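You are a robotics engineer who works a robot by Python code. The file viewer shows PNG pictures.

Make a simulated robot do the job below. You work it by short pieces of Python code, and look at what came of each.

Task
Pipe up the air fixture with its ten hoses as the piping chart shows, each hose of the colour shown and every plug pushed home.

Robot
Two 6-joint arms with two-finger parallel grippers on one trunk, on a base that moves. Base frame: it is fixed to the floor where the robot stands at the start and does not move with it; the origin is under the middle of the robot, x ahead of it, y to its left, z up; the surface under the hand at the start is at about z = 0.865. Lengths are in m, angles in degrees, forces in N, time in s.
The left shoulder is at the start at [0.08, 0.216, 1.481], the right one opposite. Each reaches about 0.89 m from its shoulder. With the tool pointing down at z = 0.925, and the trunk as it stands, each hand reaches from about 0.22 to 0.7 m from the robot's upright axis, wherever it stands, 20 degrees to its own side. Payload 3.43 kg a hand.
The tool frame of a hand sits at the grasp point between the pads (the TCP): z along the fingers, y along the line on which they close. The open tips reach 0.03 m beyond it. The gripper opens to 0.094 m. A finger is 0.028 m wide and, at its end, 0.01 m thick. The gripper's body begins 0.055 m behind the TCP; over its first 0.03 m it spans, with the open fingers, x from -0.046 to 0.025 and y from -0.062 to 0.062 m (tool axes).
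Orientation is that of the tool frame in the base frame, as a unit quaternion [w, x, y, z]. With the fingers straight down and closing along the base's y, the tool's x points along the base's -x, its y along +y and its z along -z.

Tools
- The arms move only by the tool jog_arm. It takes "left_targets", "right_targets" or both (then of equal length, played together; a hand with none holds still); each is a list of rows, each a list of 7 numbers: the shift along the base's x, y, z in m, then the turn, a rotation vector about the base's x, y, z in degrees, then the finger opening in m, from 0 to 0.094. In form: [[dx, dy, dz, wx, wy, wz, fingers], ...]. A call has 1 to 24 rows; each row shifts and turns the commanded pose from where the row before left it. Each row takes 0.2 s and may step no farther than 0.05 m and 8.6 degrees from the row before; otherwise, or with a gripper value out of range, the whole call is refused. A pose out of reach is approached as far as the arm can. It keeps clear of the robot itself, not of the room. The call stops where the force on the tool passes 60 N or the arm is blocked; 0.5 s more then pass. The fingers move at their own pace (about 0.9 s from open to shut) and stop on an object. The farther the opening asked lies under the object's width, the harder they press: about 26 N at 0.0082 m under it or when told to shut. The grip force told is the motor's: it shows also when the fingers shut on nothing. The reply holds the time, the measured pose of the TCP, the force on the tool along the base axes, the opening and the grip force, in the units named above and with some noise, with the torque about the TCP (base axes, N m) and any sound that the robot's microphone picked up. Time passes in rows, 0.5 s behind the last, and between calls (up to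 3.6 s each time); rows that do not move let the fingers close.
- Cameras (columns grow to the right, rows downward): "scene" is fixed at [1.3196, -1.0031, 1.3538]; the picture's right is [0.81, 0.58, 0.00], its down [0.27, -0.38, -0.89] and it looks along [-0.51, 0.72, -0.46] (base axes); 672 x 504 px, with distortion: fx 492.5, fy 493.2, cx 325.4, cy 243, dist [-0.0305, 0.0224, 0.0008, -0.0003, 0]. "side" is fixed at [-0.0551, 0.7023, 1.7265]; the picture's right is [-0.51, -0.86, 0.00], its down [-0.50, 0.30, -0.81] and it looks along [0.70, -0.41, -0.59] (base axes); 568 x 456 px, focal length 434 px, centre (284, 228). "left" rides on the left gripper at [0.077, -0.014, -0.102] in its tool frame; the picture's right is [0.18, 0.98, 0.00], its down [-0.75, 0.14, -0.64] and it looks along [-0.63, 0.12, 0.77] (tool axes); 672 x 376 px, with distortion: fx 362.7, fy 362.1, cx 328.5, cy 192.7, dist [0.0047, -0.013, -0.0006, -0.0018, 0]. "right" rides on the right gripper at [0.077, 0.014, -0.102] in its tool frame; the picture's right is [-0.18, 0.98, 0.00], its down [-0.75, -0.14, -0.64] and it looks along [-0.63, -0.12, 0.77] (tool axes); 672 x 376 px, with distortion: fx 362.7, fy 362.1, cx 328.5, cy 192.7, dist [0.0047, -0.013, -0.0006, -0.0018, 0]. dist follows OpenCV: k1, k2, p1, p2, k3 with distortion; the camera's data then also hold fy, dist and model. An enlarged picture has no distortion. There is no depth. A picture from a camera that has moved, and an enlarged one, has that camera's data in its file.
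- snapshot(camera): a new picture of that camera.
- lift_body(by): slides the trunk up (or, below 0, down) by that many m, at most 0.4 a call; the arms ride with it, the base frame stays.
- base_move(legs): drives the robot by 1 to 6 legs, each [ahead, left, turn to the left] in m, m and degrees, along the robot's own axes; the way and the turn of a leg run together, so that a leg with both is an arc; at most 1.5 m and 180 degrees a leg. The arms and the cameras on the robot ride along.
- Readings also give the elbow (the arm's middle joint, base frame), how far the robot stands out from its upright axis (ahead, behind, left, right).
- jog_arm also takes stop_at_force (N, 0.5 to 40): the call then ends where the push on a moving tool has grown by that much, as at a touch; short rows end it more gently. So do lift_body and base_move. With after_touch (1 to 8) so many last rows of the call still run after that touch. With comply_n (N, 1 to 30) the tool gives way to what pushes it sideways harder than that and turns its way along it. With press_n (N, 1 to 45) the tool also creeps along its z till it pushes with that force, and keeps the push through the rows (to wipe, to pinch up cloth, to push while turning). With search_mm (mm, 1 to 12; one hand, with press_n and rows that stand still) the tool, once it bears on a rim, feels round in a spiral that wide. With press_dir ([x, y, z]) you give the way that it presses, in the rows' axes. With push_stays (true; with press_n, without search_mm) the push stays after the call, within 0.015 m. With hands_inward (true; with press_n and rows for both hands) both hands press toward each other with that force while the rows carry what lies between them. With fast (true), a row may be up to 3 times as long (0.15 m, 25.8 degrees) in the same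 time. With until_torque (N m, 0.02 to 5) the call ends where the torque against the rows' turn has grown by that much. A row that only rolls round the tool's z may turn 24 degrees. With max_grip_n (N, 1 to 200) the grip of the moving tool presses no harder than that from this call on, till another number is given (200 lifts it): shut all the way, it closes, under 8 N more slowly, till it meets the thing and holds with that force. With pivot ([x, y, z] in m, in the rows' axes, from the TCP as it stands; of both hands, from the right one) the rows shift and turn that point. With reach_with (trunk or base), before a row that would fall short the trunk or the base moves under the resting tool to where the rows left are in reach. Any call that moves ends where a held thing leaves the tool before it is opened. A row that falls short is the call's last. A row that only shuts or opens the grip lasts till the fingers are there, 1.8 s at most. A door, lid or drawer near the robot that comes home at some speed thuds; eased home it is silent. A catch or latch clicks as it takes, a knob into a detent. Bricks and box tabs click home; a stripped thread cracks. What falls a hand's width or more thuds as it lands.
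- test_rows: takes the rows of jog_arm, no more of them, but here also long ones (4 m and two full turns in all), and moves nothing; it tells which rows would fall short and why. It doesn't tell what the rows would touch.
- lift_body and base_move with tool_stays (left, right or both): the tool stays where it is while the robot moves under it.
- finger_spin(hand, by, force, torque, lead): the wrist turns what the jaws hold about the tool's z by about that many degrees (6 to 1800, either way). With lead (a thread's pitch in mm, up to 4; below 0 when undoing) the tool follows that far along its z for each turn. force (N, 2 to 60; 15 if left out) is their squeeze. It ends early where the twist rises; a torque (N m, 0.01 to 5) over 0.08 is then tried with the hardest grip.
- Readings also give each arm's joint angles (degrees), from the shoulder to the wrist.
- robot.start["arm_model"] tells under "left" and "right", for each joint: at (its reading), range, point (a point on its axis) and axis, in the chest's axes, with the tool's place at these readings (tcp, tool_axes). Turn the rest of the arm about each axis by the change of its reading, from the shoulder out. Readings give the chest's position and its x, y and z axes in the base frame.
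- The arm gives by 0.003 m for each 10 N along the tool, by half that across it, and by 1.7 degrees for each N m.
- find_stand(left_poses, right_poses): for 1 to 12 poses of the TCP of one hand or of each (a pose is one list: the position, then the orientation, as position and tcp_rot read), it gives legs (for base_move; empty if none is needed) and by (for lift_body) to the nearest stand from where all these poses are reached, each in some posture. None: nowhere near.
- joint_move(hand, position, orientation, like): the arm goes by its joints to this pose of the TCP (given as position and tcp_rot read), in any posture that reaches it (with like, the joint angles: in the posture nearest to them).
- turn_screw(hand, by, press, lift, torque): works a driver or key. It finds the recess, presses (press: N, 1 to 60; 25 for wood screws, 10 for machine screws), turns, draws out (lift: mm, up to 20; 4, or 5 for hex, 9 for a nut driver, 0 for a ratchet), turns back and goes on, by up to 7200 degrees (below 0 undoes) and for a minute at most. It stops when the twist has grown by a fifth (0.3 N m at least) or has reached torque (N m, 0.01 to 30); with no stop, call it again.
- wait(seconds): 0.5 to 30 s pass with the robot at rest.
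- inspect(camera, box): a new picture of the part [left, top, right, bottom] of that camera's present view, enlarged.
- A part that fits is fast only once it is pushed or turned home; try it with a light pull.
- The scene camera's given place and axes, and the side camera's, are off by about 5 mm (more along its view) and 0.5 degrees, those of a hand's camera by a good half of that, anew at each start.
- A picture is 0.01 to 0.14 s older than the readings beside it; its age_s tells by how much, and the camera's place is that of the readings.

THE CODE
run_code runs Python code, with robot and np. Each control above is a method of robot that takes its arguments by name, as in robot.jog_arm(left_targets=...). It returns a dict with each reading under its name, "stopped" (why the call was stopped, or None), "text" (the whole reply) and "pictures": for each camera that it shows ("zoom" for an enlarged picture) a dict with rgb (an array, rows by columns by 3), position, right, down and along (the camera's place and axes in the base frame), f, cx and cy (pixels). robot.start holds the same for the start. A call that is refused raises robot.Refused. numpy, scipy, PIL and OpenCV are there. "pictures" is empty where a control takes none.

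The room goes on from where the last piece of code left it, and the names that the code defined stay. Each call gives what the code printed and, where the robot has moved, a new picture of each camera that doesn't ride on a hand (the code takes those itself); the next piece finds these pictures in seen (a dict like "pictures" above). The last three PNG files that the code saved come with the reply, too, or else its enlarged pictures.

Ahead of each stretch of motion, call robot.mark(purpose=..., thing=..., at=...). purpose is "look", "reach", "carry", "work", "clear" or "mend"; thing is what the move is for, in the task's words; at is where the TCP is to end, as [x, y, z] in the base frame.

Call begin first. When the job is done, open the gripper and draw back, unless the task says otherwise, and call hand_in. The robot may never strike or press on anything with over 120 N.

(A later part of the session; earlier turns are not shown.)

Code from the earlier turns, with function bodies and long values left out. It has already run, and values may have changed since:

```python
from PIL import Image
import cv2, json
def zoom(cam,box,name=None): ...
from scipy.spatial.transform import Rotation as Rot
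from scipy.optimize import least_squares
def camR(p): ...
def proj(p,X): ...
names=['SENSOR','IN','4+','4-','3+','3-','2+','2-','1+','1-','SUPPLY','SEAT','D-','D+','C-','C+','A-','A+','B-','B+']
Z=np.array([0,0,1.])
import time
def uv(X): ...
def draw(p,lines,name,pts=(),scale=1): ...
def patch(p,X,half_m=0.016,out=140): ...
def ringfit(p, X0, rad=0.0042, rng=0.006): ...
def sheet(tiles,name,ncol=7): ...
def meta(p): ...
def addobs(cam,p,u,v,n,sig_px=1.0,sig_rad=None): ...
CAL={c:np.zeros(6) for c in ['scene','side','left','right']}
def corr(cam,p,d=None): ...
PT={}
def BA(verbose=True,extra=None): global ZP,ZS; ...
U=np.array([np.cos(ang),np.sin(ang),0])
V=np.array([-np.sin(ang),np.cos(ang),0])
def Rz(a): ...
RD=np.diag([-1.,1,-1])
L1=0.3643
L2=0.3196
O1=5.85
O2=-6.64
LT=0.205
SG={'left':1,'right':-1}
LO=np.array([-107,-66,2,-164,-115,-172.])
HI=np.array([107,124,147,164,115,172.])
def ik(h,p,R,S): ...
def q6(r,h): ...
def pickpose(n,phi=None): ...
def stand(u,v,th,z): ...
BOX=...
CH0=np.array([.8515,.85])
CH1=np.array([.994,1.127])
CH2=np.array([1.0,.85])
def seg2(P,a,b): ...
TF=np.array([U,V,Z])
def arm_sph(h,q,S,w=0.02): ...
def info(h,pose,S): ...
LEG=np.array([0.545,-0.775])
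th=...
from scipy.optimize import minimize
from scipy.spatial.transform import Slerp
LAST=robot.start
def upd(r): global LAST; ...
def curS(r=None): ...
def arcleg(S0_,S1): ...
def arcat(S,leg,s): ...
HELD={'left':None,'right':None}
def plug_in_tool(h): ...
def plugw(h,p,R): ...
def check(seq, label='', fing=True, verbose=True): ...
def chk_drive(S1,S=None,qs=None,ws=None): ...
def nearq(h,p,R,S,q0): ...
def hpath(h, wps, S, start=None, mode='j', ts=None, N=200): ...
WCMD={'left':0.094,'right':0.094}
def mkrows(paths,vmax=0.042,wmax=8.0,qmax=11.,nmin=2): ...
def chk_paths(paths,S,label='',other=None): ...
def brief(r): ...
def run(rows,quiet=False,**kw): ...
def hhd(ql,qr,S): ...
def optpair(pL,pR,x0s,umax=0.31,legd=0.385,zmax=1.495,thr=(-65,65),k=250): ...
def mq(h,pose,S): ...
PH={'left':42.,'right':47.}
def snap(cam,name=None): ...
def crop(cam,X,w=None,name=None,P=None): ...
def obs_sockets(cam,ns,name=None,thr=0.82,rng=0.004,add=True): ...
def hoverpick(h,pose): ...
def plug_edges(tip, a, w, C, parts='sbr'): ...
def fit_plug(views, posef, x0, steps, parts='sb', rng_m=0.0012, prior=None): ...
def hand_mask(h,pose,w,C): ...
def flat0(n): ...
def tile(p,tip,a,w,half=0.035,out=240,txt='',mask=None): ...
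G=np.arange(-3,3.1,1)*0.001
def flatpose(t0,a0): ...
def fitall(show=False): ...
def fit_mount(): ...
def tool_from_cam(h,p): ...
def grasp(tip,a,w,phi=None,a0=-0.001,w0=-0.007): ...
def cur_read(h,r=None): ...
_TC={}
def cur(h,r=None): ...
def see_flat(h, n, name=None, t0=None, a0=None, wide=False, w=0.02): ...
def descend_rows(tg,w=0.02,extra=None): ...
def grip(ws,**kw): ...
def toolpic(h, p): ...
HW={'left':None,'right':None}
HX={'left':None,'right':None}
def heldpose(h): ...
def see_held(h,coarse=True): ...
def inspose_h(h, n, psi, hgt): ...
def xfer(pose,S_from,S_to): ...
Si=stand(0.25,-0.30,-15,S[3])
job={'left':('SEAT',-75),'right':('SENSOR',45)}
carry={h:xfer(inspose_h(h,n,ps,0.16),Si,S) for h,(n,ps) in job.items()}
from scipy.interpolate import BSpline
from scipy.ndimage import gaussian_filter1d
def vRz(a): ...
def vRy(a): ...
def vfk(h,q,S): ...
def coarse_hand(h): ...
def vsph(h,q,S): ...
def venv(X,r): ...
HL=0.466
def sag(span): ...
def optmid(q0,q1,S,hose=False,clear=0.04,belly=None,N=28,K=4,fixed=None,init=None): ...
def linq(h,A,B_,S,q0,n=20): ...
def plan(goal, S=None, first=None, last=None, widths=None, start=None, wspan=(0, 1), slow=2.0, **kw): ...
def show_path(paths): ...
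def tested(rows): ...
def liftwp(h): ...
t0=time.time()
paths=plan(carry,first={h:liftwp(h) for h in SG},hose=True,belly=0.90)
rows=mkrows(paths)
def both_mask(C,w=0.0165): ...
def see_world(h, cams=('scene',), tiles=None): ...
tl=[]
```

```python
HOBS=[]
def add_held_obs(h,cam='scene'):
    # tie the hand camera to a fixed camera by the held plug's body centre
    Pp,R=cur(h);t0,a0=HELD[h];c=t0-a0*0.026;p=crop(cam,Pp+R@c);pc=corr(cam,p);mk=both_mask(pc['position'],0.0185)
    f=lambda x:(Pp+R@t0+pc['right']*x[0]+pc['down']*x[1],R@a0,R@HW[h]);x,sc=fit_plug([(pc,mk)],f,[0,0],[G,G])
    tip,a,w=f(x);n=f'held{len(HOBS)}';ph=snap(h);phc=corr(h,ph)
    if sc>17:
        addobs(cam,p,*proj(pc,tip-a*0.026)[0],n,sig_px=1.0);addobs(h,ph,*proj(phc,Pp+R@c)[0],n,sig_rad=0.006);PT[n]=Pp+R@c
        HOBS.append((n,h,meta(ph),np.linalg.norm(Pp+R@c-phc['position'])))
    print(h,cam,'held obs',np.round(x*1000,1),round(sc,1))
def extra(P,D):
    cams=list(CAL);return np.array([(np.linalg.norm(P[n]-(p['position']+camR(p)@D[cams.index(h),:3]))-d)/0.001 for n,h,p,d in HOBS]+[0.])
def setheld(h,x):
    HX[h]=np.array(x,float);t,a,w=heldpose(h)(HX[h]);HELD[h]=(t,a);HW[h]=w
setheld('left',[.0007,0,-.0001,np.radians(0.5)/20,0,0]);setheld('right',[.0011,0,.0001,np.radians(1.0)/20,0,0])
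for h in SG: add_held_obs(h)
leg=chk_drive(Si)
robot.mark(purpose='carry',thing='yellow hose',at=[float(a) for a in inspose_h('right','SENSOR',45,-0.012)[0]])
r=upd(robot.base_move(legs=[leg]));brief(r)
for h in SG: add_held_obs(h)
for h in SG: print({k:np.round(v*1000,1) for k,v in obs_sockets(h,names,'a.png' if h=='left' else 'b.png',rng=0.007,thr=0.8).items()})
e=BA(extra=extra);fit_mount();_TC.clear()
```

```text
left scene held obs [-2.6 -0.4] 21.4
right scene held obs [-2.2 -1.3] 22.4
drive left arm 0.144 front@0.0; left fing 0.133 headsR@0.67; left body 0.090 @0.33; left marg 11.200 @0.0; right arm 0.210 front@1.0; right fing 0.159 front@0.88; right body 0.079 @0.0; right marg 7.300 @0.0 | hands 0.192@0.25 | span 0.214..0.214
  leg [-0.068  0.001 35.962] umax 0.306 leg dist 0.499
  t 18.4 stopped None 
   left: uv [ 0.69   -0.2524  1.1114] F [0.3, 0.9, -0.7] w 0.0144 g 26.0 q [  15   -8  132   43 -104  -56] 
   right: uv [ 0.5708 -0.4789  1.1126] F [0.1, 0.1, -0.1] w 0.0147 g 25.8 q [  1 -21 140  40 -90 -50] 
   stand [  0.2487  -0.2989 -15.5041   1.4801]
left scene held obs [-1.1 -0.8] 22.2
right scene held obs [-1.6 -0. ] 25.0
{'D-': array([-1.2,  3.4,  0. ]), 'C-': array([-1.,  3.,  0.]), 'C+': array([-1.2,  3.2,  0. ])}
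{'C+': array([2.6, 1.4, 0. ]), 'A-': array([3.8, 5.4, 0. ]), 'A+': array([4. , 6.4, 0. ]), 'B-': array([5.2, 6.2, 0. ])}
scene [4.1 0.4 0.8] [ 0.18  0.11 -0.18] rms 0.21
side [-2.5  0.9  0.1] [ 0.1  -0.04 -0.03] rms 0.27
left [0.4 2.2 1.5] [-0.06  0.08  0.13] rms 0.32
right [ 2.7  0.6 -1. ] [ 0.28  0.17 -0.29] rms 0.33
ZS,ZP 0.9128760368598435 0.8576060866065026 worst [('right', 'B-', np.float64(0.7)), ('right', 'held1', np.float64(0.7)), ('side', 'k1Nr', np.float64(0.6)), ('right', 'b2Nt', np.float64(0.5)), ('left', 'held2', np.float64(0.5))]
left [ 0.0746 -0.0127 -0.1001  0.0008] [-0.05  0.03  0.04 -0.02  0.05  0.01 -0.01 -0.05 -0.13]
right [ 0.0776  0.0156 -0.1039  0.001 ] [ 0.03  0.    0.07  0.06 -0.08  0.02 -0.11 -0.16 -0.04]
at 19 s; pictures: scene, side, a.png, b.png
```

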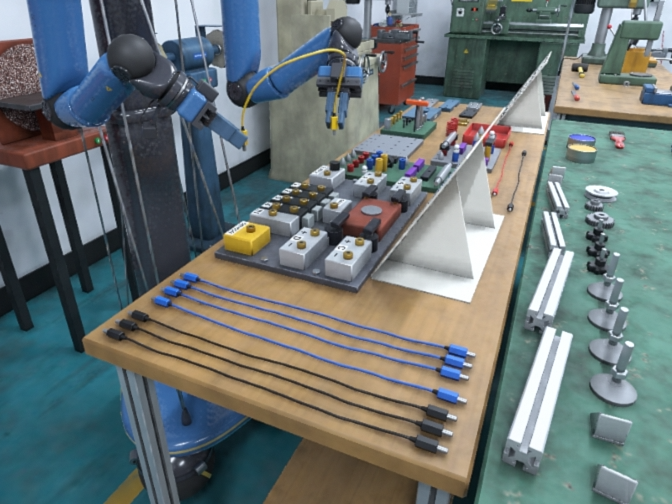

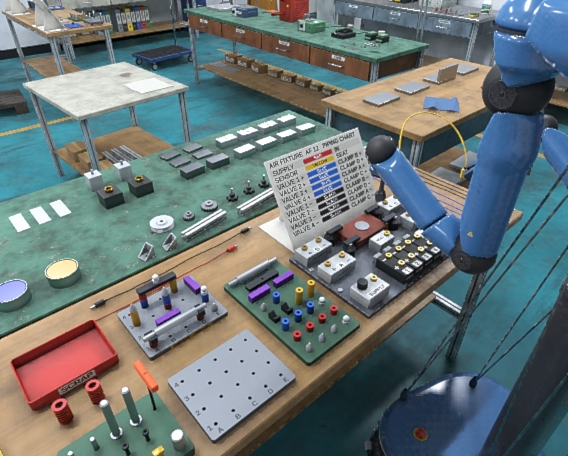

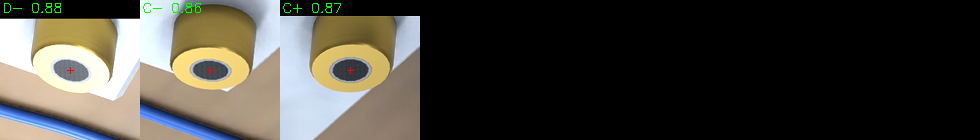

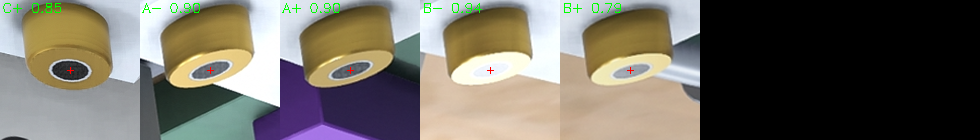

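```python
S=curS();goal={h:inspose_h(h,n,ps,0.010) for h,(n,ps) in job.items()}
paths={h:hpath(h,[(*goal[h],0.)],S,mode='c') for h in SG};chk_paths(paths,S);rows=mkrows(paths,vmax=0.035)
def see_insert(h,n,cams=('scene','side'),tiles=None,rng=0.004):
    # offset of the plug's tip from the socket's axis; returns the horizontal shift wanted and the tip's height
    Pp,R=cur(h);t0,a0=HELD[h];tip0=Pp+R@t0;A=[];b=[];info_=[]
    for c in (h,)+tuple(cams):
        P=snap(c);Pc=corr(c,P);mid=(PT[n]+tip0-R@a0*0.02)/2
        q=proj(Pc,mid)[0];H,Wd=P['rgb'].shape[:2]
        if not(0<q[0]<Wd and 0<q[1]<H): continue
        p=crop(c,mid,230 if c==h else None,P=P);pc=corr(c,p);X,sc=ringfit(pc,PT[n],rng=rng if c==h else 0.0012)
        mk=hand_mask(h,(Pp,R),0.0165,pc['position']) if c==h else both_mask(pc['position'],0.0185)
        f=lambda x:(tip0+pc['right']*x[0]+pc['down']*x[1],R@a0,R@HW[h]);x,s2=fit_plug([(pc,mk)],f,[0,0],[G[2:5]*.6,G[2:5]*.6] if c==h else [G,G],rng_m=0.0008);tip,a,w=f(x)
        ok=(s2>16.5) and (sc>0.75 or c!=h)
        if c!=h and sc<0.85: X=PT[n]
        info_.append(f'{c}: ring {sc:.2f} {np.round((X-PT[n])[:2]*1000,1)} plug {s2:.0f} {np.round(x*1000,1)} {"ok" if ok else "NO"}')
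        if tiles is not None:
            t=tile(pc,tip+a*0.012,a,w,0.036,330,c+' '+n,lambda P:np.ones(len(P),bool));cc=proj(pc,tip-a*0.010)[0];s=330/(2*0.036*pc['f']/((tip-a*0.010-pc['position'])@pc['along']))
            Pe,_=plug_edges(tip,a,w,pc['position']);ring=X+0.004*np.c_[np.cos(th[::5]),np.sin(th[::5]),0*th[::5]]
            for qq in (proj(pc,np.vstack([Pe[~mk(Pe)],ring]))-cc)*s+165: cv2.circle(t,(int(qq[0]*4),int(qq[1]*4)),3,(255,0,0),-1,cv2.LINE_AA,2)
            tiles.append(t)
        if ok:
            if c==h:
                d=tip-X;r_=(tip-pc['position']);r_/=np.linalg.norm(r_);hr=r_*[1,1,0];hr/=np.linalg.norm(hr);lat=np.cross(Z,hr)
                dep=X-pc['position'];k=np.hypot(*dep[:2])/abs(dep[2])   # a height error shows as a range error
                A+=[lat/0.0002,(hr+k*Z)/0.0006/np.hypot(1,k),(hr-k*Z)/0.002/np.hypot(1,k)];b+=[A[-3]@d,A[-2]@d,A[-1]@(tip0-PT[n])]
                addobs(h,p,*proj(pc,X)[0],n,sig_rad=0.0055)
            else:
                r_=tip-pc['position'];r_/=np.linalg.norm(r_);e1=np.cross(r_,Z);e1/=np.linalg.norm(e1);e2=np.cross(r_,e1)
                for e_ in(e1,e2): A.append(e_/0.00035);b.append(e_@(tip-X)/0.00035)
    for e_ in np.eye(3): A.append(e_/0.003);b.append(e_@(tip0-PT[n])/0.003)
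    A=np.array(A);b=np.array(b);d=np.linalg.lstsq(A,b,rcond=None)[0];sd=np.sqrt(np.diag(TF@np.linalg.inv(A.T@A)@TF.T))
    print(h,n,' | '.join(info_),'\n   tip-socket (u,v,z) mm',np.round(uv(d)*1000,2),'sd',np.round(sd*1000,2),'by readings',np.round(uv(tip0-PT[n])*1000,1),'resid',np.round(np.abs(A@d-b).max(),1))
    return d
if tested(rows):
    r=run(rows);tl=[];D={h:see_insert(h,n,tiles=tl) for h,(n,ps) in job.items()};sheet(tl,'a.png',3)
```

```text
left arm 0.051 headsL@1.0; left fing 0.008 seat@1.0; left body 0.072 @0.92; left marg 11.028 @0.0; right arm 0.069 front@1.0; right fing 0.008 front@1.0; right body 0.080 @0.14; right marg 7.240 @0.0 | hands 0.193@0.0 | span 0.214..0.214
rows 7 every row is in reach
  t 21.0 stopped None 
   left: uv [ 0.691  -0.2507  0.963 ] F [0.4, 0.2, -0.5] w 0.0144 g 26.2 q [ 15 -13 109  41 -84 -75] 
   right: uv [ 0.5731 -0.4754  0.9577] F [-0.1, -0.4, -0.3] w 0.0147 g 25.9 q [  0 -24 114  44 -68 -70] 
   stand [  0.2486  -0.2994 -15.5155   1.4802]
   > left joints allow a turn about the tool's z of: [90.0, -240.0]
   > right joints allow a turn about the tool's z of: [240.0, -100.0]
Traceback (most recent call last):
  File "code36", line 36, in <module>
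    r=run(rows);tl=[];D={h:see_insert(h,n,tiles=tl) for h,(n,ps) in job.items()};sheet(tl,'a.png',3)
                           ~~~~~~~~~~^^^^^^^^^^^^^^
  File "code36", line 19, in see_insert
    Pe,_=plug_edges(tip,a,w,pc['position']);ring=X+0.004*np.c_[np.cos(th[::5]),np.sin(th[::5]),0*th[::5]]
                                                                      ~~^^^^^
TypeError: 'int' object is not subscriptable
at 22 s; pictures: scene, side, 225_zoom.png
```

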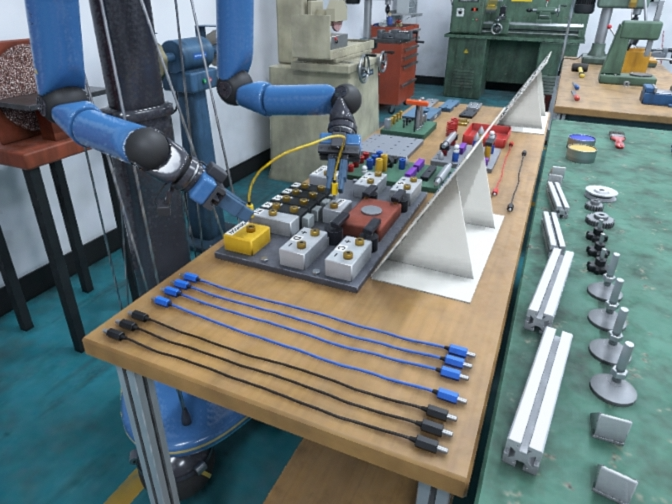

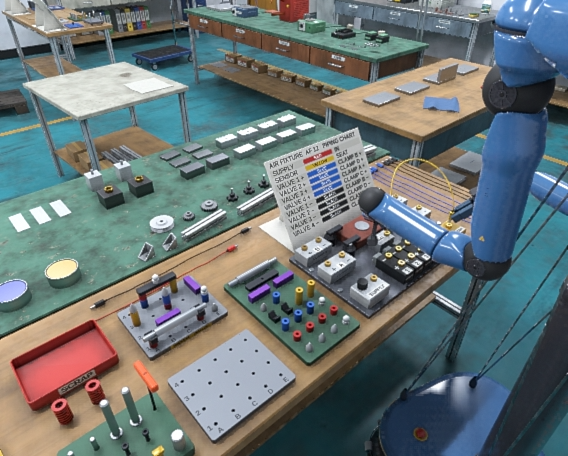

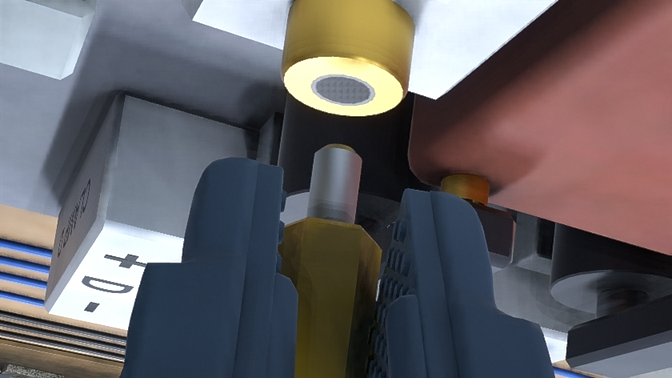

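```python
th=np.linspace(0,2*np.pi,60)
tl=[];D={h:see_insert(h,n,tiles=tl) for h,(n,ps) in job.items()};sheet(tl,'a.png',3)
```

```text
left SEAT left: ring 0.84 [-1.8  1.8] plug 22 [0.1 0.2] ok | scene: ring 0.93 [0.  0.2] plug 23 [ 0.7 -0.7] ok | side: ring 0.88 [ 0.2 -0.2] plug 12 [-1.   3.2] NO 
   tip-socket (u,v,z) mm [ 0.3   0.46 10.29] sd [0.33 0.75 0.36] by readings [-0.6  0.9  9.3] resid 0.3
right SENSOR right: ring 0.82 [-0.2  1.4] plug 24 [-0. -0.] ok | scene: ring 0.93 [ 0.2 -0.2] plug 20 [0.4 0.9] ok | side: ring 0.84 [0. 0.] plug 23 [-0.4  0.6] ok 
   tip-socket (u,v,z) mm [0.95 0.23 9.03] sd [0.22 0.22 0.26] by readings [0.2 0.9 9.8] resid 1.3
at 22 s; pictures: a.png
```

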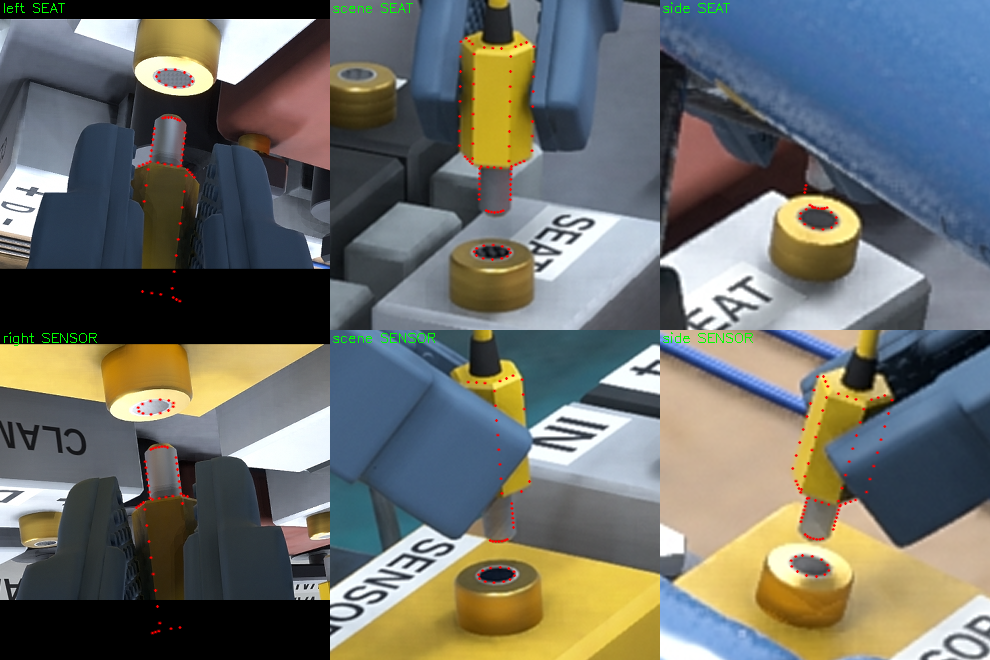

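```python
def enter_rows(d,depth=0.005,w=0.0):
    dz=d[2]+depth;f=np.array([.3,.3,.25,.15]);g=np.array([.6,.4,0,0])
    return [[-d[0]*b,-d[1]*b,-dz*a,0,0,0,w] for a,b in zip(f,g)]
robot.mark(purpose='work',thing='yellow hose plug into SENSOR',at=[float(a) for a in inspose_h('right','SENSOR',45,-0.012)[0]])
r=run({'right':enter_rows(D['right'])},stop_at_force=6)
def tiph(h,n): p,R=cur(h);return uv(p+R@HELD[h][0]-PT[n])*1000
print(tiph('right','SENSOR'))
def look(h,n,name,cams=('scene','side')):
    tl=[patch(corr(c,p),PT[n]+Z*0.012,0.036,330)[0] for c,p in [(c,crop(c,PT[n]+Z*0.012,230 if c in SG else None)) for c in ((h,) if h else ())+tuple(cams)]]
    if name: sheet(tl,name,len(tl))
    return tl
look('right','SENSOR','a.png');
```

```text
t 22.9 stopped None 
   left: uv [ 0.6914 -0.2508  0.963 ] F [0.2, 0.4, -0.1] w 0.0144 g 26.4 q [ 15 -13 109  41 -84 -75] 
   right: uv [ 0.5719 -0.4781  0.9467] F [1.7, -1.2, 3.4] w 0.0147 g 26.2 q [  1 -24 111  45 -67 -72] 
   stand [  0.2494  -0.2997 -15.5155   1.48  ]
   > right joints allow a turn about the tool's z of: [240.0, -100.0]
[-0.3021  0.259  -3.5881]
at 23 s; pictures: scene, side, a.png
```

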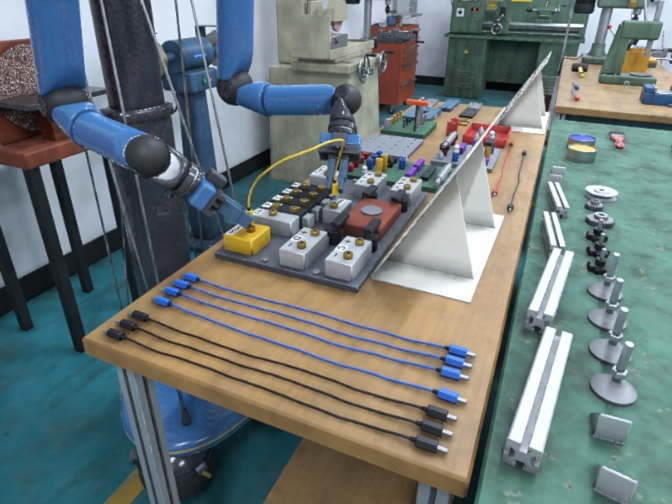

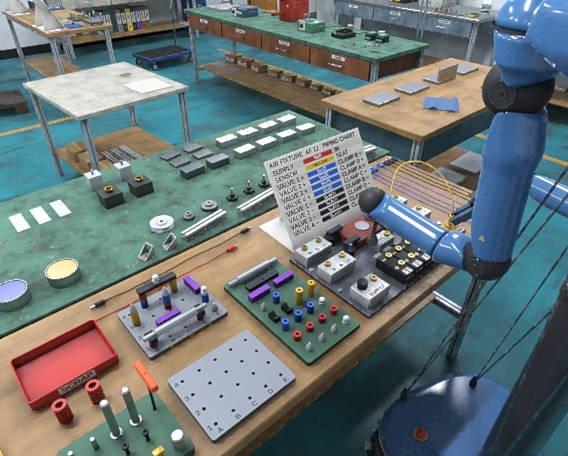

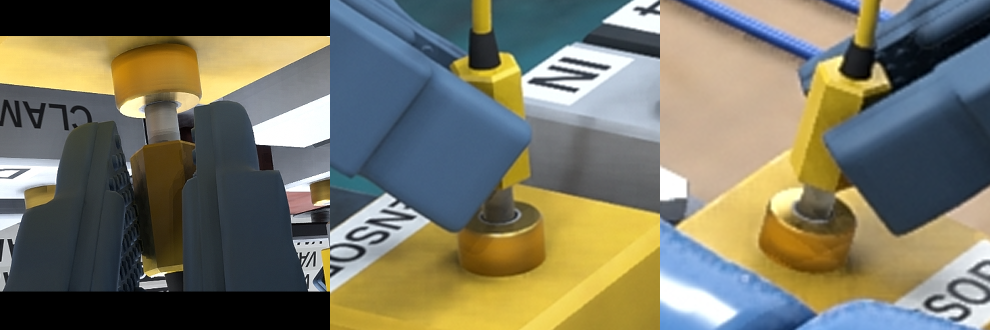

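```python
r=run({'right':[[0,0,0,0,0,0,0.0]]*6},press_n=18,press_dir=[0,0,-1])
print(r['text']);print(tiph('right','SENSOR'));look('right','SENSOR','a.png');
```

```text
t 24.4 stopped None 
   left: uv [ 0.6907 -0.2504  0.9632] F [0.9, -0.3, -1.3] w 0.0144 g 26.1 q [ 15 -13 109  41 -84 -75] 
   right: uv [ 0.5718 -0.4783  0.9381] F [0.2, -0.5, 9.5] w 0.0147 g 26.0 q [  1 -24 109  46 -66 -74] 
   stand [  0.2482  -0.2989 -15.5098   1.4813]
   > right joints allow a turn about the tool's z of: [240.0, -100.0]
   > heard: snap
time_s: 24.4
left_position: [0.7252, -0.1176, 0.9632]
left_tcp_rot: [0.307, 0.496, 0.789, -0.194]
left_contact_force: [0.9, -0.3, -1.3]
left_mean force: [-0.17, 0.01, 0.0]
left_wrist_torque: [-0.01, -0.01, 0.02]
left_width: 0.0144
left_grasp_force: 26.1
left_joint angles: [14.8, -13.4, 0.0, 108.9, 41.1, -83.8, -74.6]
left_elbow: [0.35, -0.0464, 1.1179]
right_position: [0.6508, -0.3636, 0.9381]
right_tcp_rot: [0.367, -0.427, 0.804, 0.191]
right_contact_force: [0.2, -0.5, 9.5]
right_mean force: [1.5, -0.78, 9.01]
right_wrist_torque: [0.19, -0.17, -0.05]
right_width: 0.0147
right_grasp_force: 26.0
right_joint angles: [1.4, -23.6, 0.0, 109.4, 46.5, -66.0, -74.1]
right_elbow: [0.2516, -0.4578, 1.1361]
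right joints allow a turn about the tool's z of: [240.0, -100.0]
trunk travel left (down, up): [-0.812, 0.028]
robot x, y, heading: [0.2994, -0.249, -4.9]
stands out: [0.444, 0.354, 0.38, 0.335]
chest position: [0.2996, -0.246, 1.4813]
chest axes: [[0.9965, -0.0835, 0.0004], [0.0835, 0.9965, -0.0002], [-0.0004, 0.0002, 1.0]]
heard: snap
[  0.4878  -0.6164 -10.2636]
at 24 s; pictures: scene, side, a.png
```

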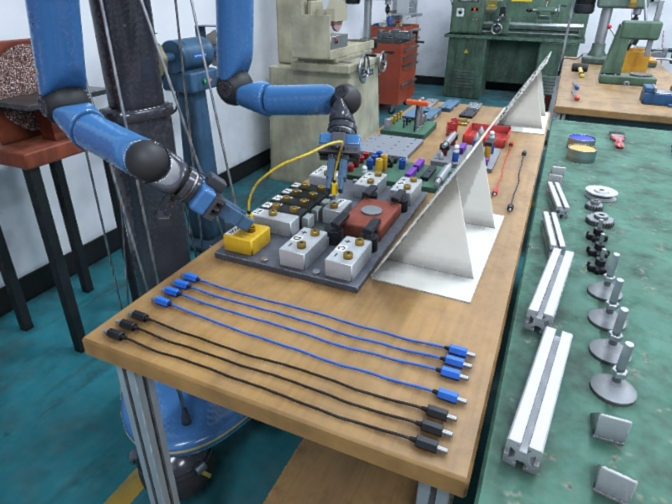

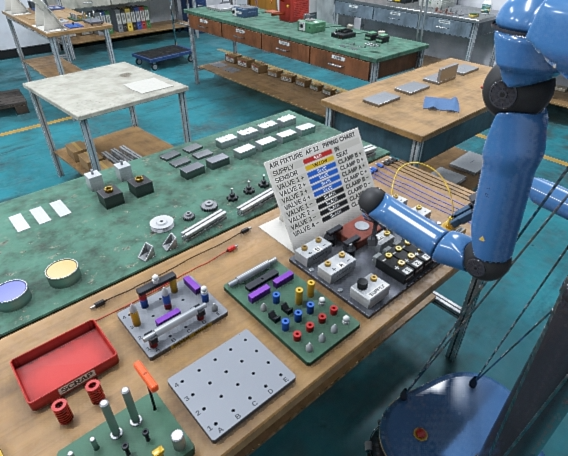

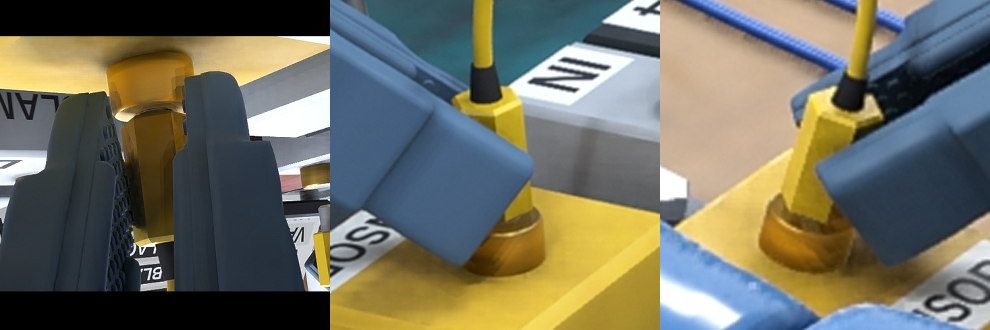

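```python
def insert(h,n,psi,d,what,force=18):
    robot.mark(purpose='work',thing=f'{what} plug into {n}',at=[float(a) for a in inspose_h(h,n,psi,-0.012)[0]])
    r=run({h:enter_rows(d)},stop_at_force=7,quiet=True);t=tiph(h,n);F=np.array(r[h+'_contact_force'])
    print(h,n,'entered: tip',np.round(t,1),'F',F,r['stopped'])
    if t[2]>-2.0 and (r['stopped'] or F[2]>5): print('ON THE RIM?');return False
    r=run({h:[[0,0,0,0,0,0,0.0]]*6},press_n=force,press_dir=[0,0,-1],quiet=True);t=tiph(h,n)
    print(h,n,'pressed: tip',np.round(t,1),'F',r[h+'_contact_force'],[l for l in r['text'].split('\n') if 'heard' in l],r['stopped'])
    return 'snap' in r['text']
d=see_insert('left','SEAT',cams=('scene',))
ok=insert('left','SEAT',-75,d,'yellow hose');print(ok)
look('left','SEAT','a.png');
```

```text
left SEAT left: ring 0.83 [-1.6  1.6] plug 22 [0.1 0.1] ok | scene: ring 0.94 [0. 0.] plug 23 [ 0.6 -0.7] ok 
   tip-socket (u,v,z) mm [-0.27  0.94 10.25] sd [0.33 0.75 0.36] by readings [-1.   1.1  9.3] resid 0.3
left SEAT entered: tip [ 0.5  0.  -4.3] F [0.  1.9 3. ] None
left SEAT pressed: tip [  1.2  -0.3 -13. ] F [-1.5, 1.5, 10.7] ['heard: snap'] None
True
at 27 s; pictures: scene, side, a.png
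```

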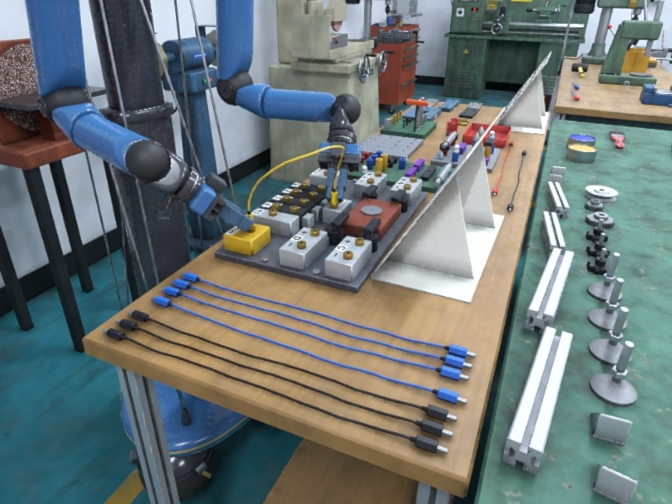

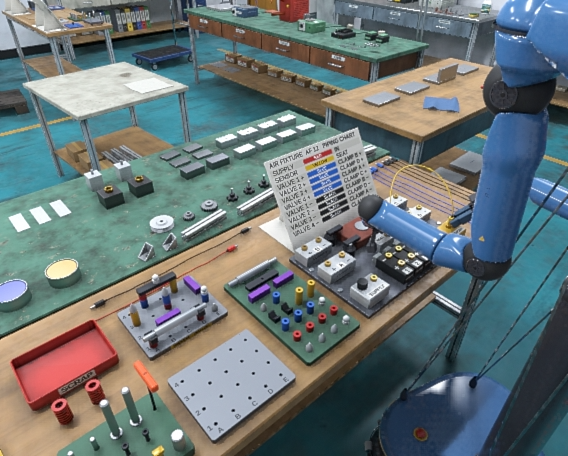

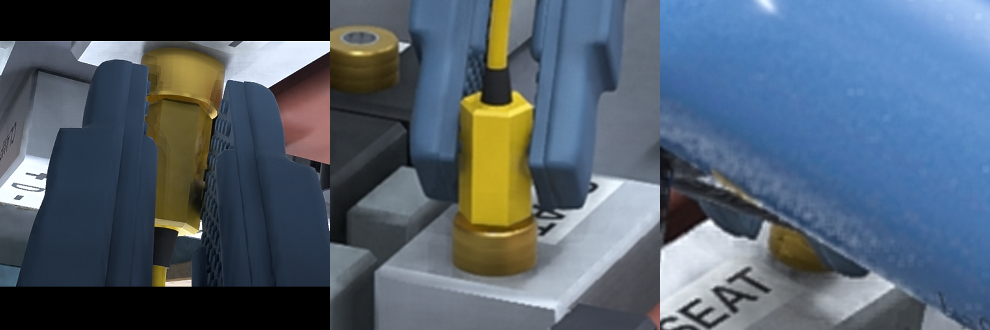

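```python
_EL={}
def elastica(c,L=HL,n=24):
    key=round(c,3)
    if key not in _EL:
        ds=L/n
        def f(t):
            T=np.r_[np.pi/2,t,-t[::-1],-np.pi/2];k=np.diff(T);k[0]*=1.41;k[-1]*=1.41;return np.r_[k,(np.cos(T[1:-1]).sum()*ds-c)*300]
        t=least_squares(f,np.linspace(1.5,0.1,n//2)).x;T=np.r_[t,-t[::-1]];_EL[key]=np.c_[np.r_[0,np.cumsum(np.cos(T))*ds],np.r_[0,np.cumsum(np.sin(T))*ds]]
    return _EL[key]
def arch(n1,n2,lean=0.):
    A=PT[n1]+Z*0.036;B=PT[n2]+Z*0.036;c=np.linalg.norm(B-A);e=(B-A)/c;E=elastica(c);s=np.cross(Z,e)
    P=A+np.outer(E[:,0],e)+np.outer(E[:,1],Z)+np.outer((E[:,1]/E[:,1].max())**2*lean,s)
    return np.vstack([A-Z*.028,A-Z*.014,P,B-Z*.014,B-Z*.028])
ARCH={'y':arch('SEAT','SENSOR')}
def archpts():
    P=np.vstack(list(ARCH.values()));return P,np.where(P[:,2]<0.942,0.008,0.003)
def vfk(h,q,S):
    S=np.broadcast_to(np.array(S,float),(len(q),4));s=SG[h];sh=S[:,[0,1,3]]+vRz(S[:,2])@np.array([0.0796,0.2156*s,0.0002]);R1=vRz(S[:,2]+s*q[:,0])
    e=sh-(R1@vRy(-(q[:,1]+O1)))[:,:,2]*L1;w=e-(R1@vRy(-(q[:,1]+q[:,2]+O2)))[:,:,2]*L2
    R=R1@vRy(-(q[:,1]+q[:,2]))@vRz(s*q[:,3])@vRy(-q[:,4])@vRz(s*q[:,5])@RD
    return w+R[:,:,2]*LT,R,sh,e,w
def vsph(h,q,S):
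    p,R,sh,e,w=vfk(h,q,S);P,r=coarse_hand(h);t,a=HELD[h] or plug_in_tool(h)
    tips=np.array([[x,y,.026] for x in(-.01,.01) for y in(-.014,.014)]+([t-a*.004] if HELD[h] else []))
    A=[sh+(e-sh)*k for k in(.55,.8,1)]+[e+(w-e)*k-Z*.01 for k in(.2,.4,.6,.8)]
    X=np.concatenate([p[:,None]+np.einsum('nij,kj->nki',R,np.vstack([P,tips])),np.stack(A,1)],1)
    return X,np.r_[r,[.005]*len(tips),[.058]*3,[.052]*4],p,R,p+R@(t-a*.048),R@a
from scipy.spatial import cKDTree
def optgen(q0,q1,SA,SB=None,hose=False,clear=0.04,aclear=0.035,fixed=None,init=None,N=20,K=4,NS=9,nfev=45,zmin=None):
    hs=list(q0);kn=np.r_[[0]*3,np.linspace(0,1,K),[1]*3];nb=K+2;gv=np.array([kn[i+1:i+4].mean() for i in range(nb)])
    B=BSpline.design_matrix(np.linspace(0,1,N),kn,3).toarray();two=SB is not None
    if two:
        leg=arcleg(SA,SB);Sw=np.array([arcat(SA,leg,t) for t in np.linspace(0,1,NS+2)[1:-1]]);Sarr=np.vstack([np.tile(SA,(N,1)),Sw,np.tile(SB,(N,1))]);gv=np.r_[gv[1:]/2,0.5+gv[1:-1]/2]
    else: Sarr=np.tile(SA,(N,1));gv=gv[1:-1]
    if init is None: x0=np.concatenate([(q0[h]+np.outer(gv,q1[h]-q0[h])).ravel() for h in hs])
    elif isinstance(init,dict): x0=np.concatenate([np.array([np.interp(gv,[0,.5,1],[q0[h][i],init[h][i],q1[h][i]]) for i in range(6)]).T.ravel() for h in hs])
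    else: x0=init
    def ctl(x): return {h:np.vstack([q0[h],x.reshape(len(hs),-1,6)[i],q1[h]]) for i,h in enumerate(hs)}
    def Q(x): return {h:(np.vstack([B@c[:nb],np.tile(c[nb-1],(NS,1)),B@c[nb-1:]]) if two else B@c) for h,c in ctl(x).items()}
    n=len(Sarr);i_=np.arange(n)[:,None];fx={h:vsph(h,np.tile(q,(n,1)),Sarr) for h,q in (fixed or {}).items()}
    def ramp(v,target,k=5.):
        return np.minimum(target,np.minimum(v[0]+(target-np.minimum(v[0],target))*i_/N*k,v[-1]+(target-np.minimum(v[-1],target))*(n-1-i_)/N*k))
    AP,AR=archpts();tree=cKDTree(AP);RS_=vRz(Sarr[:,2]);parts=[slice(0,N),slice(n-N,n)] if two else [slice(0,N)]
    cache={}
    def hand(h,q):
        key=(h,q.tobytes())
        if key in cache: return cache[key]
        o=vsph(h,q,Sarr);X,rr,p,R,rel,a=o;r=[]
        for s_ in parts: r+=[np.diff(p[s_],axis=0).ravel()*12,np.diff(p[s_],2,axis=0).ravel()*45,np.diff(R[s_],axis=0).ravel()*2.5,np.diff(q[s_],axis=0).ravel()*0.02,np.diff(q[s_],2,axis=0).ravel()*0.1]
        d=venv(X,rr);r.append(np.maximum(0,ramp(d,clear)-d).ravel()*150)
        dd,j=tree.query(X.reshape(-1,3));d=(dd-AR[j]).reshape(X.shape[:2])-rr;r.append(np.maximum(0,ramp(d,aclear,3.5)-d).ravel()*120)
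        m=np.c_[q-LO,HI-q,q[:,2:3]-20];r.append(np.maximum(0,ramp(m,8.)-m).ravel()*0.5)
        Qb=np.einsum('nki,nij->nkj',X-np.c_[Sarr[:,:2],np.zeros(n)][:,None],RS_);db=np.linalg.norm(np.maximum(np.maximum(np.array([-.2,-.08,0])-Qb,Qb-[.0,.08,2]),0),axis=-1)-rr
        r.append(np.maximum(0,ramp(db,0.06)-db).ravel()*100)
        if len(cache)>200: cache.clear()
        cache[key]=(o,np.concatenate(r));return cache[key]
    def f(x):
        r=[];sp=dict(fx)
        for h,q in Q(x).items(): sp[h],rr=hand(h,q);r.append(rr)
        if len(sp)==2:
            A,Bq=sp['left'],sp['right'];d=(np.linalg.norm(A[0][:,:,None]-Bq[0][:,None],axis=-1)-A[1][:,None]-Bq[1]).min(2)
            r.append(np.maximum(0,ramp(d,0.05)-d).ravel()*100)
            if hose:
                ch=Bq[4]-A[4];sn=np.linalg.norm(ch,axis=1)[:,None];e=ch/sn
                # slack needed grows with how far each plug turns off the chord
                ca=np.clip(-(A[5]*e).sum(1),-1,1)[:,None];cb=np.clip((Bq[5]*e).sum(1),-1,1)[:,None]
                sl=HL-sn-0.06*((1-ca)+(1-cb));r.append(np.maximum(0,ramp(sl,0.02)-sl).ravel()*200);r.append(np.maximum(0,0.2-sn).ravel()*100)
                # the carried arch should pass over the standing ones
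                t=np.linspace(.15,.85,6)[None,:,None];k=np.sqrt(np.clip(HL**2-sn**2,0,1))*0.55
                Pm=(1-t)**3*A[4][:,None]+3*t*(1-t)**2*(A[4]-A[5]*k)[:,None]+3*t*t*(1-t)*(Bq[4]-Bq[5]*k)[:,None]+t**3*Bq[4][:,None]
                d=venv(Pm,0.003);r.append(np.maximum(0,ramp(d,0.03)-d).ravel()*60)
                dd=tree.query(Pm.reshape(-1,3))[0].reshape(Pm.shape[:2]);r.append(np.maximum(0,ramp(dd,0.04,1.5)-dd).ravel()*50)
        return np.concatenate(r)
    so=least_squares(f,x0,max_nfev=nfev,x_scale=10.,ftol=2e-3);Bd=BSpline.design_matrix(np.linspace(0,1,120),kn,3).toarray();c=ctl(so.x)
    return dict(cost=so.cost,A={h:Bd@c[h][:nb] for h in hs},B={h:Bd@c[h][nb-1:] for h in hs} if two else None,x2=np.concatenate([c[h][nb:-1].ravel() for h in hs]) if two else so.x)
def finish(q,S,nfirst,nlast,widths=None,wspan=(0,1),slow=2.0):
    hs=list(q);n=len(q[hs[0]]);c=np.full(n-1,1e-6)
    for h in hs:
        p,R=vfk(h,q[h],S)[:2];r=Rot.from_matrix(R);c=np.maximum.reduce([c,np.linalg.norm(np.diff(p,axis=0),axis=1)/.042,np.degrees((r[1:]*r[:-1].inv()).magnitude())/8,np.abs(np.diff(q[h],axis=0)).max(1)/11])
    if nfirst: c[:nfirst-1]*=slow
    if nlast: c[-nlast+1:]*=slow
    C=np.r_[0,np.cumsum(c)];g=np.linspace(0,C[-1],200);out={};sg=min(0.5*200/C[-1],25);pad=int(4*sg+1)
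    for h in hs:
        y=np.array([np.interp(g,C,q[h][:,i]) for i in range(6)]).T
        y=gaussian_filter1d(np.pad(y,((pad,pad),(0,0)),mode='reflect',reflect_type='odd'),sg,axis=0)[pad:-pad]
        p,R=vfk(h,y,S)[:2];w0=WCMD[h];w1=(widths or {}).get(h,w0)
        out[h]=dict(p=p,R=R,q=y,w=np.interp(np.linspace(0,1,200),wspan,[w0,w1]))
    return out
def archd(h,q,S,w=0.02):
    P,r,F,fr=arm_sph(h,q,S,w);P=np.vstack([P,F]);r=np.r_[r,fr]-np.r_[np.zeros(len(r)-13),np.full(13,.006),np.zeros(len(fr))];o={}
    for k,A in ARCH.items(): o[k]=np.min(np.linalg.norm(P[:,None]-A[None],axis=2)-r[:,None]-np.where(A[:,2]<0.942,0.008,0.002))
    return o
def chk_arch(seq,label=''):
    o={}
    for i,(S,qs,ws) in enumerate(seq):
        for h,q in qs.items():
            for k,v in archd(h,q,S,ws[h]).items():
                if (h,k) not in o or v<o[h,k][0]: o[h,k]=(v,round(i/(len(seq)-1),2))
    print('   arches',label,'; '.join(f'{h} {k} {v[0]:.3f}@{v[1]}' for (h,k),v in o.items() if v[0]<0.03) or 'all over 0.03')
_check=check
def check(seq,label='',**k):
    o=_check(seq,label,**k);chk_arch(seq);return o
def trip(goal,SB,first=None,last=None,widths=None,inits=(None,),start=None,SA=None,**kw):
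    SA=SA or curS();st_=start or {h:cur(h) for h in SG};hs=list(goal);qn={h:(ik(h,*st_[h],SA)[0] if start else nearq(h,*st_[h],SA,q6(LAST,h))) for h in SG}
    head={h:linq(h,st_[h],first[h],SA,qn[h]) if first else qn[h][None] for h in hs};SE=SB or SA
    qb={h:ik(h,*(last or goal)[h],SE)[0] for h in hs};tail={h:linq(h,last[h],goal[h],SE,qb[h]) if last else qb[h][None] for h in hs}
    fixed={h:qn[h] for h in SG if h not in hs}
    o=min([optgen({h:head[h][-1] for h in hs},qb,SA,SB,init=i,fixed=fixed,**kw) for i in inits],key=lambda o:o['cost']);print('cost',round(o['cost'],2))
    if SB is None:
        PA=finish({h:np.vstack([head[h],o['A'][h],tail[h]]) for h in hs},SA,20 if first else 0,20 if last else 0,widths);chk_paths(PA,SA,'arms',other=qn);show_path(PA)
        return dict(A=PA,x2=o['x2'])
    PA=finish({h:np.vstack([head[h],o['A'][h]]) for h in hs},SA,20 if first else 0,0,widths);chk_paths(PA,SA,'arms 1',other=qn);show_path(PA)
    chk_drive(SB,SA,{**qn,**{h:PA[h]['q'][-1] for h in hs}},{h:0.02 for h in SG})
    PB=finish({h:np.vstack([o['B'][h],tail[h]]) for h in hs},SB,0,20 if last else 0,widths);chk_paths(PB,SB,'arms 2',other=qn);show_path(PB)
    print('rows',len(mkrows(PA)[hs[0]]),len(mkrows(PB)[hs[0]]))
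    return dict(A=PA,B=PB,x2=o['x2'],SB=SB,goal=goal,last=last,kw=kw)
def backoff(h,d=0.04,pose=None): p,R=pose or cur(h);return p-R[:,2]*d,R
def picks(hn): return {'left':pickpose(hn+'F',PH['left']),'right':pickpose(hn+'N',PH['right'])}
def pickstand(hn,z=None,x0=None,**k):
    pk=picks(hn);vv=PT[hn+'Nt']@V
    x,m=optpair(pk['left'],pk['right'],x0 or [(0.3,max(vv+0.24,-0.45),-50,1.47)],k=300,zmax=z or 1.4805,umax=0.308,**k);print('stand',np.round(x,3),'margin',round(m,1));return x
HELD={'left':None,'right':None};HX={'left':None,'right':None}
x=pickstand('b1');SB=stand(x[0],x[1],x[2],curS()[3]);pk=picks('b1');hv={h:hoverpick(h,pk[h]) for h in SG}
for h in SG: print(info(h,hv[h],SB),'|',info(h,pk[h],SB))
t0=time.time()
T=trip(hv,SB,first={h:backoff(h) for h in SG},inits=[{'left':np.array([15,40,80,0,-70,-90.]),'right':np.array([-20,0,100,20,-80,-40.])}]);print(time.time()-t0)
```

```text
stand [  0.308  -0.351 -50.694   1.48 ] margin 7.9
[   9   25   49  -45  -44 -114] m=27 env lanes 0.054 body 0.114 | [   9   30   36  -53  -38 -104] m=14 env lanes 0.024 body 0.115
[ -45   39   28   -4 -109   -6] m=6 env lanes 0.059 body 0.097 | [ -45   34   30   -4 -107   -6] m=8 env lanes 0.031 body 0.097
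cost 4.55
arms 1 left arm 0.027 headsL@0.0; left fing -0.003 seat@0.0; left body 0.067 @0.14; left marg 24.690 @1.0; right arm 0.048 front@0.0; right fing -0.002 front@0.0; right body 0.062 @0.2; right marg 28.606 @1.0 | hands 0.194@0.0 | span 0.217..0.626
   arches  left y -0.001@0.02; right y -0.001@0.0
left [[0.697, -0.273, 0.901], [0.694, -0.25, 0.927], [0.733, -0.22, 0.97], [0.783, -0.174, 1.007], [0.826, -0.114, 1.038], [0.862, -0.05, 1.07], [0.893, 0.012, 1.102], [0.921, 0.072, 1.133], [0.948, 0.129, 1.163]]
right [[0.59, -0.459, 0.903], [0.573, -0.477, 0.925], [0.58, -0.501, 0.939], [0.604, -0.514, 0.945], [0.636, -0.513, 0.947], [0.667, -0.506, 0.946], [0.692, -0.494, 0.944], [0.71, -0.479, 0.944], [0.723, -0.462, 0.943]]
drive left arm 0.062 chart@0.58; left fing 0.040 chart@0.29; left body 0.121 @0.83; left marg 24.690 @0.0; right arm 0.112 CD@0.0; right fing 0.041 CD@0.0; right body 0.104 @0.96; right marg 28.606 @0.0 | hands 0.325@1.0 | span 0.626..0.626
   arches  all over 0.03
  leg [  0.08   -0.011 -35.178] umax 0.308 leg dist 0.485
arms 2 left arm 0.039 chart@0.55; left fing 0.017 lanes@1.0; left body 0.114 @1.0; left marg 24.690 @0.0; right arm 0.059 lanes@1.0; right fing 0.014 lanes@1.0; right body 0.097 @1.0; right marg 5.552 @1.0 | hands 0.008@1.0 | span 0.422..0.626
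   arches  left y 0.004@1.0
left [[1.128, -0.405, 1.163], [1.146, -0.434, 1.123], [1.158, -0.463, 1.087], [1.163, -0.494, 1.056], [1.16, -0.526, 1.021], [1.147, -0.553, 0.982], [1.127, -0.573, 0.946], [1.104, -0.589, 0.915], [1.078, -0.603, 0.888]]
right [[0.603, -0.758, 0.943], [0.611, -0.742, 0.934], [0.618, -0.726, 0.927], [0.624, -0.71, 0.92], [0.628, -0.693, 0.914], [0.628, -0.673, 0.91], [0.618, -0.651, 0.903], [0.59, -0.627, 0.893], [0.543, -0.603, 0.885]]
rows 15 14
10.389744997024536
at 27 s; pictures: none, as the robot has not moved
```

```python
a=zoom('scene',[190,110,400,268]);b=zoom('side',[340,130,500,258])
draw(corr('scene',a),[(ARCH['y'],(255,0,0))],'a.png');draw(corr('side',b),[(ARCH['y'],(255,0,0))],'b.png')
ORDER=[('b1','4+','C+'),('k1','4-','C-'),('b2','2+','D+'),('k2','2-','D-'),('k3','3-','A-'),('k4','1-','B-'),('b3','3+','A+'),('b4','1+','B+'),('r','SUPPLY','IN')]
def optpair(pL,pR,x0s,umax=0.31,legd=0.385,zmax=1.495,thr=(-70,65),k=300,zfix=None,hov=None):
    AP,AR=archpts()
    def f(x):
        S=stand(x[0],x[1],x[2]*100,zfix or x[3])
        pen=500*(max(0,x[0]-umax)+max(0,legd-np.hypot(x[0]-LEG[0],x[1]-LEG[1]))+max(0,x[3]-zmax)+max(0,thr[0]/100-x[2])+max(0,x[2]-thr[1]/100))
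        m=min(mq('left',pL,S),mq('right',pR,S))
        if m>-10:
            ql,qr=ik('left',*pL,S)[0],ik('right',*pR,S)[0];m=min(m,k*hhd(ql,qr,S))
            for h,q in(('left',ql),('right',qr)):
                P,r,_,_=arm_sph(h,q,S);m=min(m,k*(0.012+np.min(np.linalg.norm(P[:,None]-AP[None],axis=2)-r[:,None]-AR)))
        return -m+pen
    b=None
    for x0 in x0s:
        x=np.array([x0[0],x0[1],x0[2]/100,x0[3]])
        for it in range(2):
            r=minimize(f,x,method='Nelder-Mead',options=dict(maxfev=300,initial_simplex=x+np.vstack([np.zeros(4),np.diag([-.03,.03,.08,-.03])])));x=r.x
        if b is None or r.fun<b.fun: b=r
    return np.array([b.x[0],b.x[1],b.x[2]*100,zfix or b.x[3]]),-b.fun
keep=dict(ARCH)
for hn,n1,n2 in ORDER[:-1]:
    if hn!='k4':
        pk=picks(hn);vv=PT[hn+'Nt']@V
        x,m=optpair(pk['left'],pk['right'],[(0.3,max(vv+0.22,-0.45),-52,1.47)],umax=0.308,zmax=1.5);S=stand(*x)
        ql,qr=[ik(h,*pk[h],S)[0] for h in SG];qh=ik('left',*hoverpick('left',pk['left']),S)[0]
        print(hn,np.round(x,3),round(m,1),np.round(ql),np.round(qr),'hands',round(hhd(ql,qr,S),3),'arch',{k:round(v,3) for k,v in archd('left',ql,S).items() if v<0.05},'hover',round(min(archd('left',qh,S).values()),3))
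    ARCH[hn]=arch(n1,n2)
ARCH=keep
```

```text
b1 [  0.308  -0.397 -45.898   1.5  ] 9.3 [   7.   30.   31.  -57.  -33. -100.] [ -46.   31.   31.   -0. -106.   -0.] hands 0.031 arch {} hover 0.021
k1 [  0.308  -0.451 -52.383   1.468] 7.2 [  8.  35.  29. -55. -40. -99.] [ -42.   36.   29.   -8. -108.  -10.] hands 0.038 arch {} hover 0.091
b2 [  0.308  -0.382 -49.27    1.486] 8.3 [   7.   32.   30.  -56.  -36. -100.] [ -44.   34.   30.   -4. -107.   -5.] hands 0.036 arch {'k1': np.float64(0.025)} hover 0.017
k2 [  0.308  -0.45  -54.379   1.453] 6.5 [  8.  37.  28. -54. -42. -99.] [ -41.   38.   28.  -11. -109.  -14.] hands 0.04 arch {} hover 0.094
k3 [  0.308  -0.463 -55.209   1.445] 6.1 [   8.   38.   28.  -53.  -43. -100.] [ -40.   39.   28.  -12. -109.  -16.] hands 0.041 arch {} hover 0.106
b3 [  0.307  -0.436 -48.458   1.489] 8.5 [   8.   29.   35.  -54.  -37. -103.] [ -46.   33.   30.   -2. -107.   -2.] hands 0.028 arch {} hover 0.043
b4 [  0.308  -0.472 -47.591   1.487] 8.3 [   7.   32.   30.  -55.  -34. -102.] [ -46.   33.   30.   -1. -107.   -1.] hands 0.028 arch {} hover 0.074
at 27 s; pictures: a.png, b.png
```

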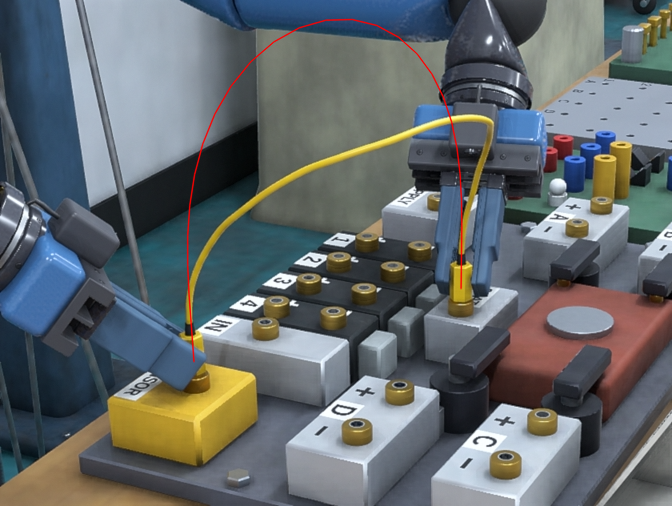

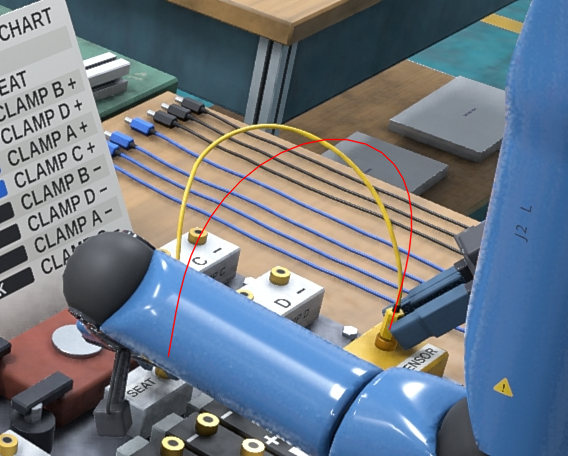

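```python
def fit_arch(n1,n2,views,lean0=(0.08,-0.08),n=20):
    # views: (corrected picture, clicked points on the hose)
    A=PT[n1]+Z*0.036;B=PT[n2]+Z*0.036;ds=HL/n;best_=None
    for l in lean0:
        P0=arch(n1,n2,l)[2:-2];P0[:,2]=A[2]+(P0[:,2]-A[2])*0.8;t=np.linspace(0,len(P0)-1,n+1);P0=np.array([np.interp(t,np.arange(len(P0)),P0[:,i]) for i in range(3)]).T
        def full(x): return np.vstack([A,x.reshape(-1,3),B])
        def f(x):
            P=full(x);E=np.diff(np.vstack([A-Z*ds,P,B-Z*ds]),axis=0);r=[(np.linalg.norm(E[1:-1],axis=1)-ds)*3000,np.diff(E,axis=0).ravel()/ds*6,np.diff(E,2,axis=0).ravel()/ds*10]
            for p,pts in views:
                q=proj(p,P);pts=np.array(pts,float);d=q[1:]-q[:-1];t=np.clip(np.einsum('kij,ij->ki',pts[:,None]-q[:-1],d)/(d*d).sum(1),0,1)
                r.append(np.linalg.norm(pts[:,None]-q[:-1]-t[...,None]*d,axis=2).min(1)/p['f']*np.linalg.norm(A-p['position'])*1000)
            return np.concatenate(r)
        so=least_squares(f,P0[1:-1].ravel(),x_scale=0.01,max_nfev=60)
        if best_ is None or so.cost<best_[0]: best_=(so.cost,full(so.x))
    P=best_[1];t=np.linspace(0,n,31);P=np.array([np.interp(t,np.arange(n+1),P[:,i]) for i in range(3)]).T
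    print(n1,n2,'cost',round(best_[0],1),np.round(P[::3]@TF.T,3).tolist())
    return np.vstack([A-Z*.028,A-Z*.014,P,B-Z*.014,B-Z*.028])
ARCH['y']=fit_arch('SEAT','SENSOR',[(corr('scene',a),[(192,310),(200,265),(225,220),(270,185),(330,160),(390,140),(440,123),(475,116),(490,130),(485,170),(472,215),(465,250)]),(corr('side',b),[(400,290),(397,250),(380,205),(350,165),(315,137),(270,126),(230,135),(200,162),(184,200),(179,250)])])
draw(corr('scene',a),[(ARCH['y'],(255,0,0))],'a.png');draw(corr('side',b),[(ARCH['y'],(255,0,0))],'b.png')
def topview(name,extra_=()):
    im=np.full((700,620,3),255,np.uint8);T_=lambda P:np.c_[(0.06-(np.atleast_2d(P)@V))*1000,(1.05-(np.atleast_2d(P)@U))*1000].astype(np.int32)
    im=np.full((640,700,3),255,np.uint8)
    for n in names:
        q=T_(PT[n])[0];cv2.circle(im,tuple(int(x) for x in q),9,(200,160,0),2);cv2.putText(im,n,(int(q[0])-12,int(q[1])+24),0,0.45,(0,0,0),1)
    for k,A in ARCH.items():
        col={'y':(220,190,0),'b':(0,80,255),'k':(0,0,0),'r':(255,0,0)}[k[0]];q=T_(A);cv2.polylines(im,[q],False,col,2,cv2.LINE_AA)
        for i in(8,12,17,22,26):
            if i<len(A): cv2.putText(im,f'{A[i,2]:.2f}',tuple(int(x) for x in q[i]+[3,-3]),0,0.35,col,1)
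    for P,r in extra_:
        for q,rr in zip(T_(P),r): cv2.circle(im,tuple(int(x) for x in q),int(rr*1000),(0,180,0),1)
    Image.fromarray(im).save(name)
topview('c.png')
```

```text
SEAT SENSOR cost 36.9 [[0.696, -0.272, 0.949], [0.709, -0.283, 0.992], [0.727, -0.303, 1.029], [0.741, -0.333, 1.062], [0.746, -0.374, 1.081], [0.736, -0.419, 1.084], [0.707, -0.453, 1.076], [0.666, -0.465, 1.057], [0.628, -0.464, 1.03], [0.601, -0.461, 0.993], [0.589, -0.458, 0.949]]
at 27 s; pictures: a.png, b.png, c.png
```

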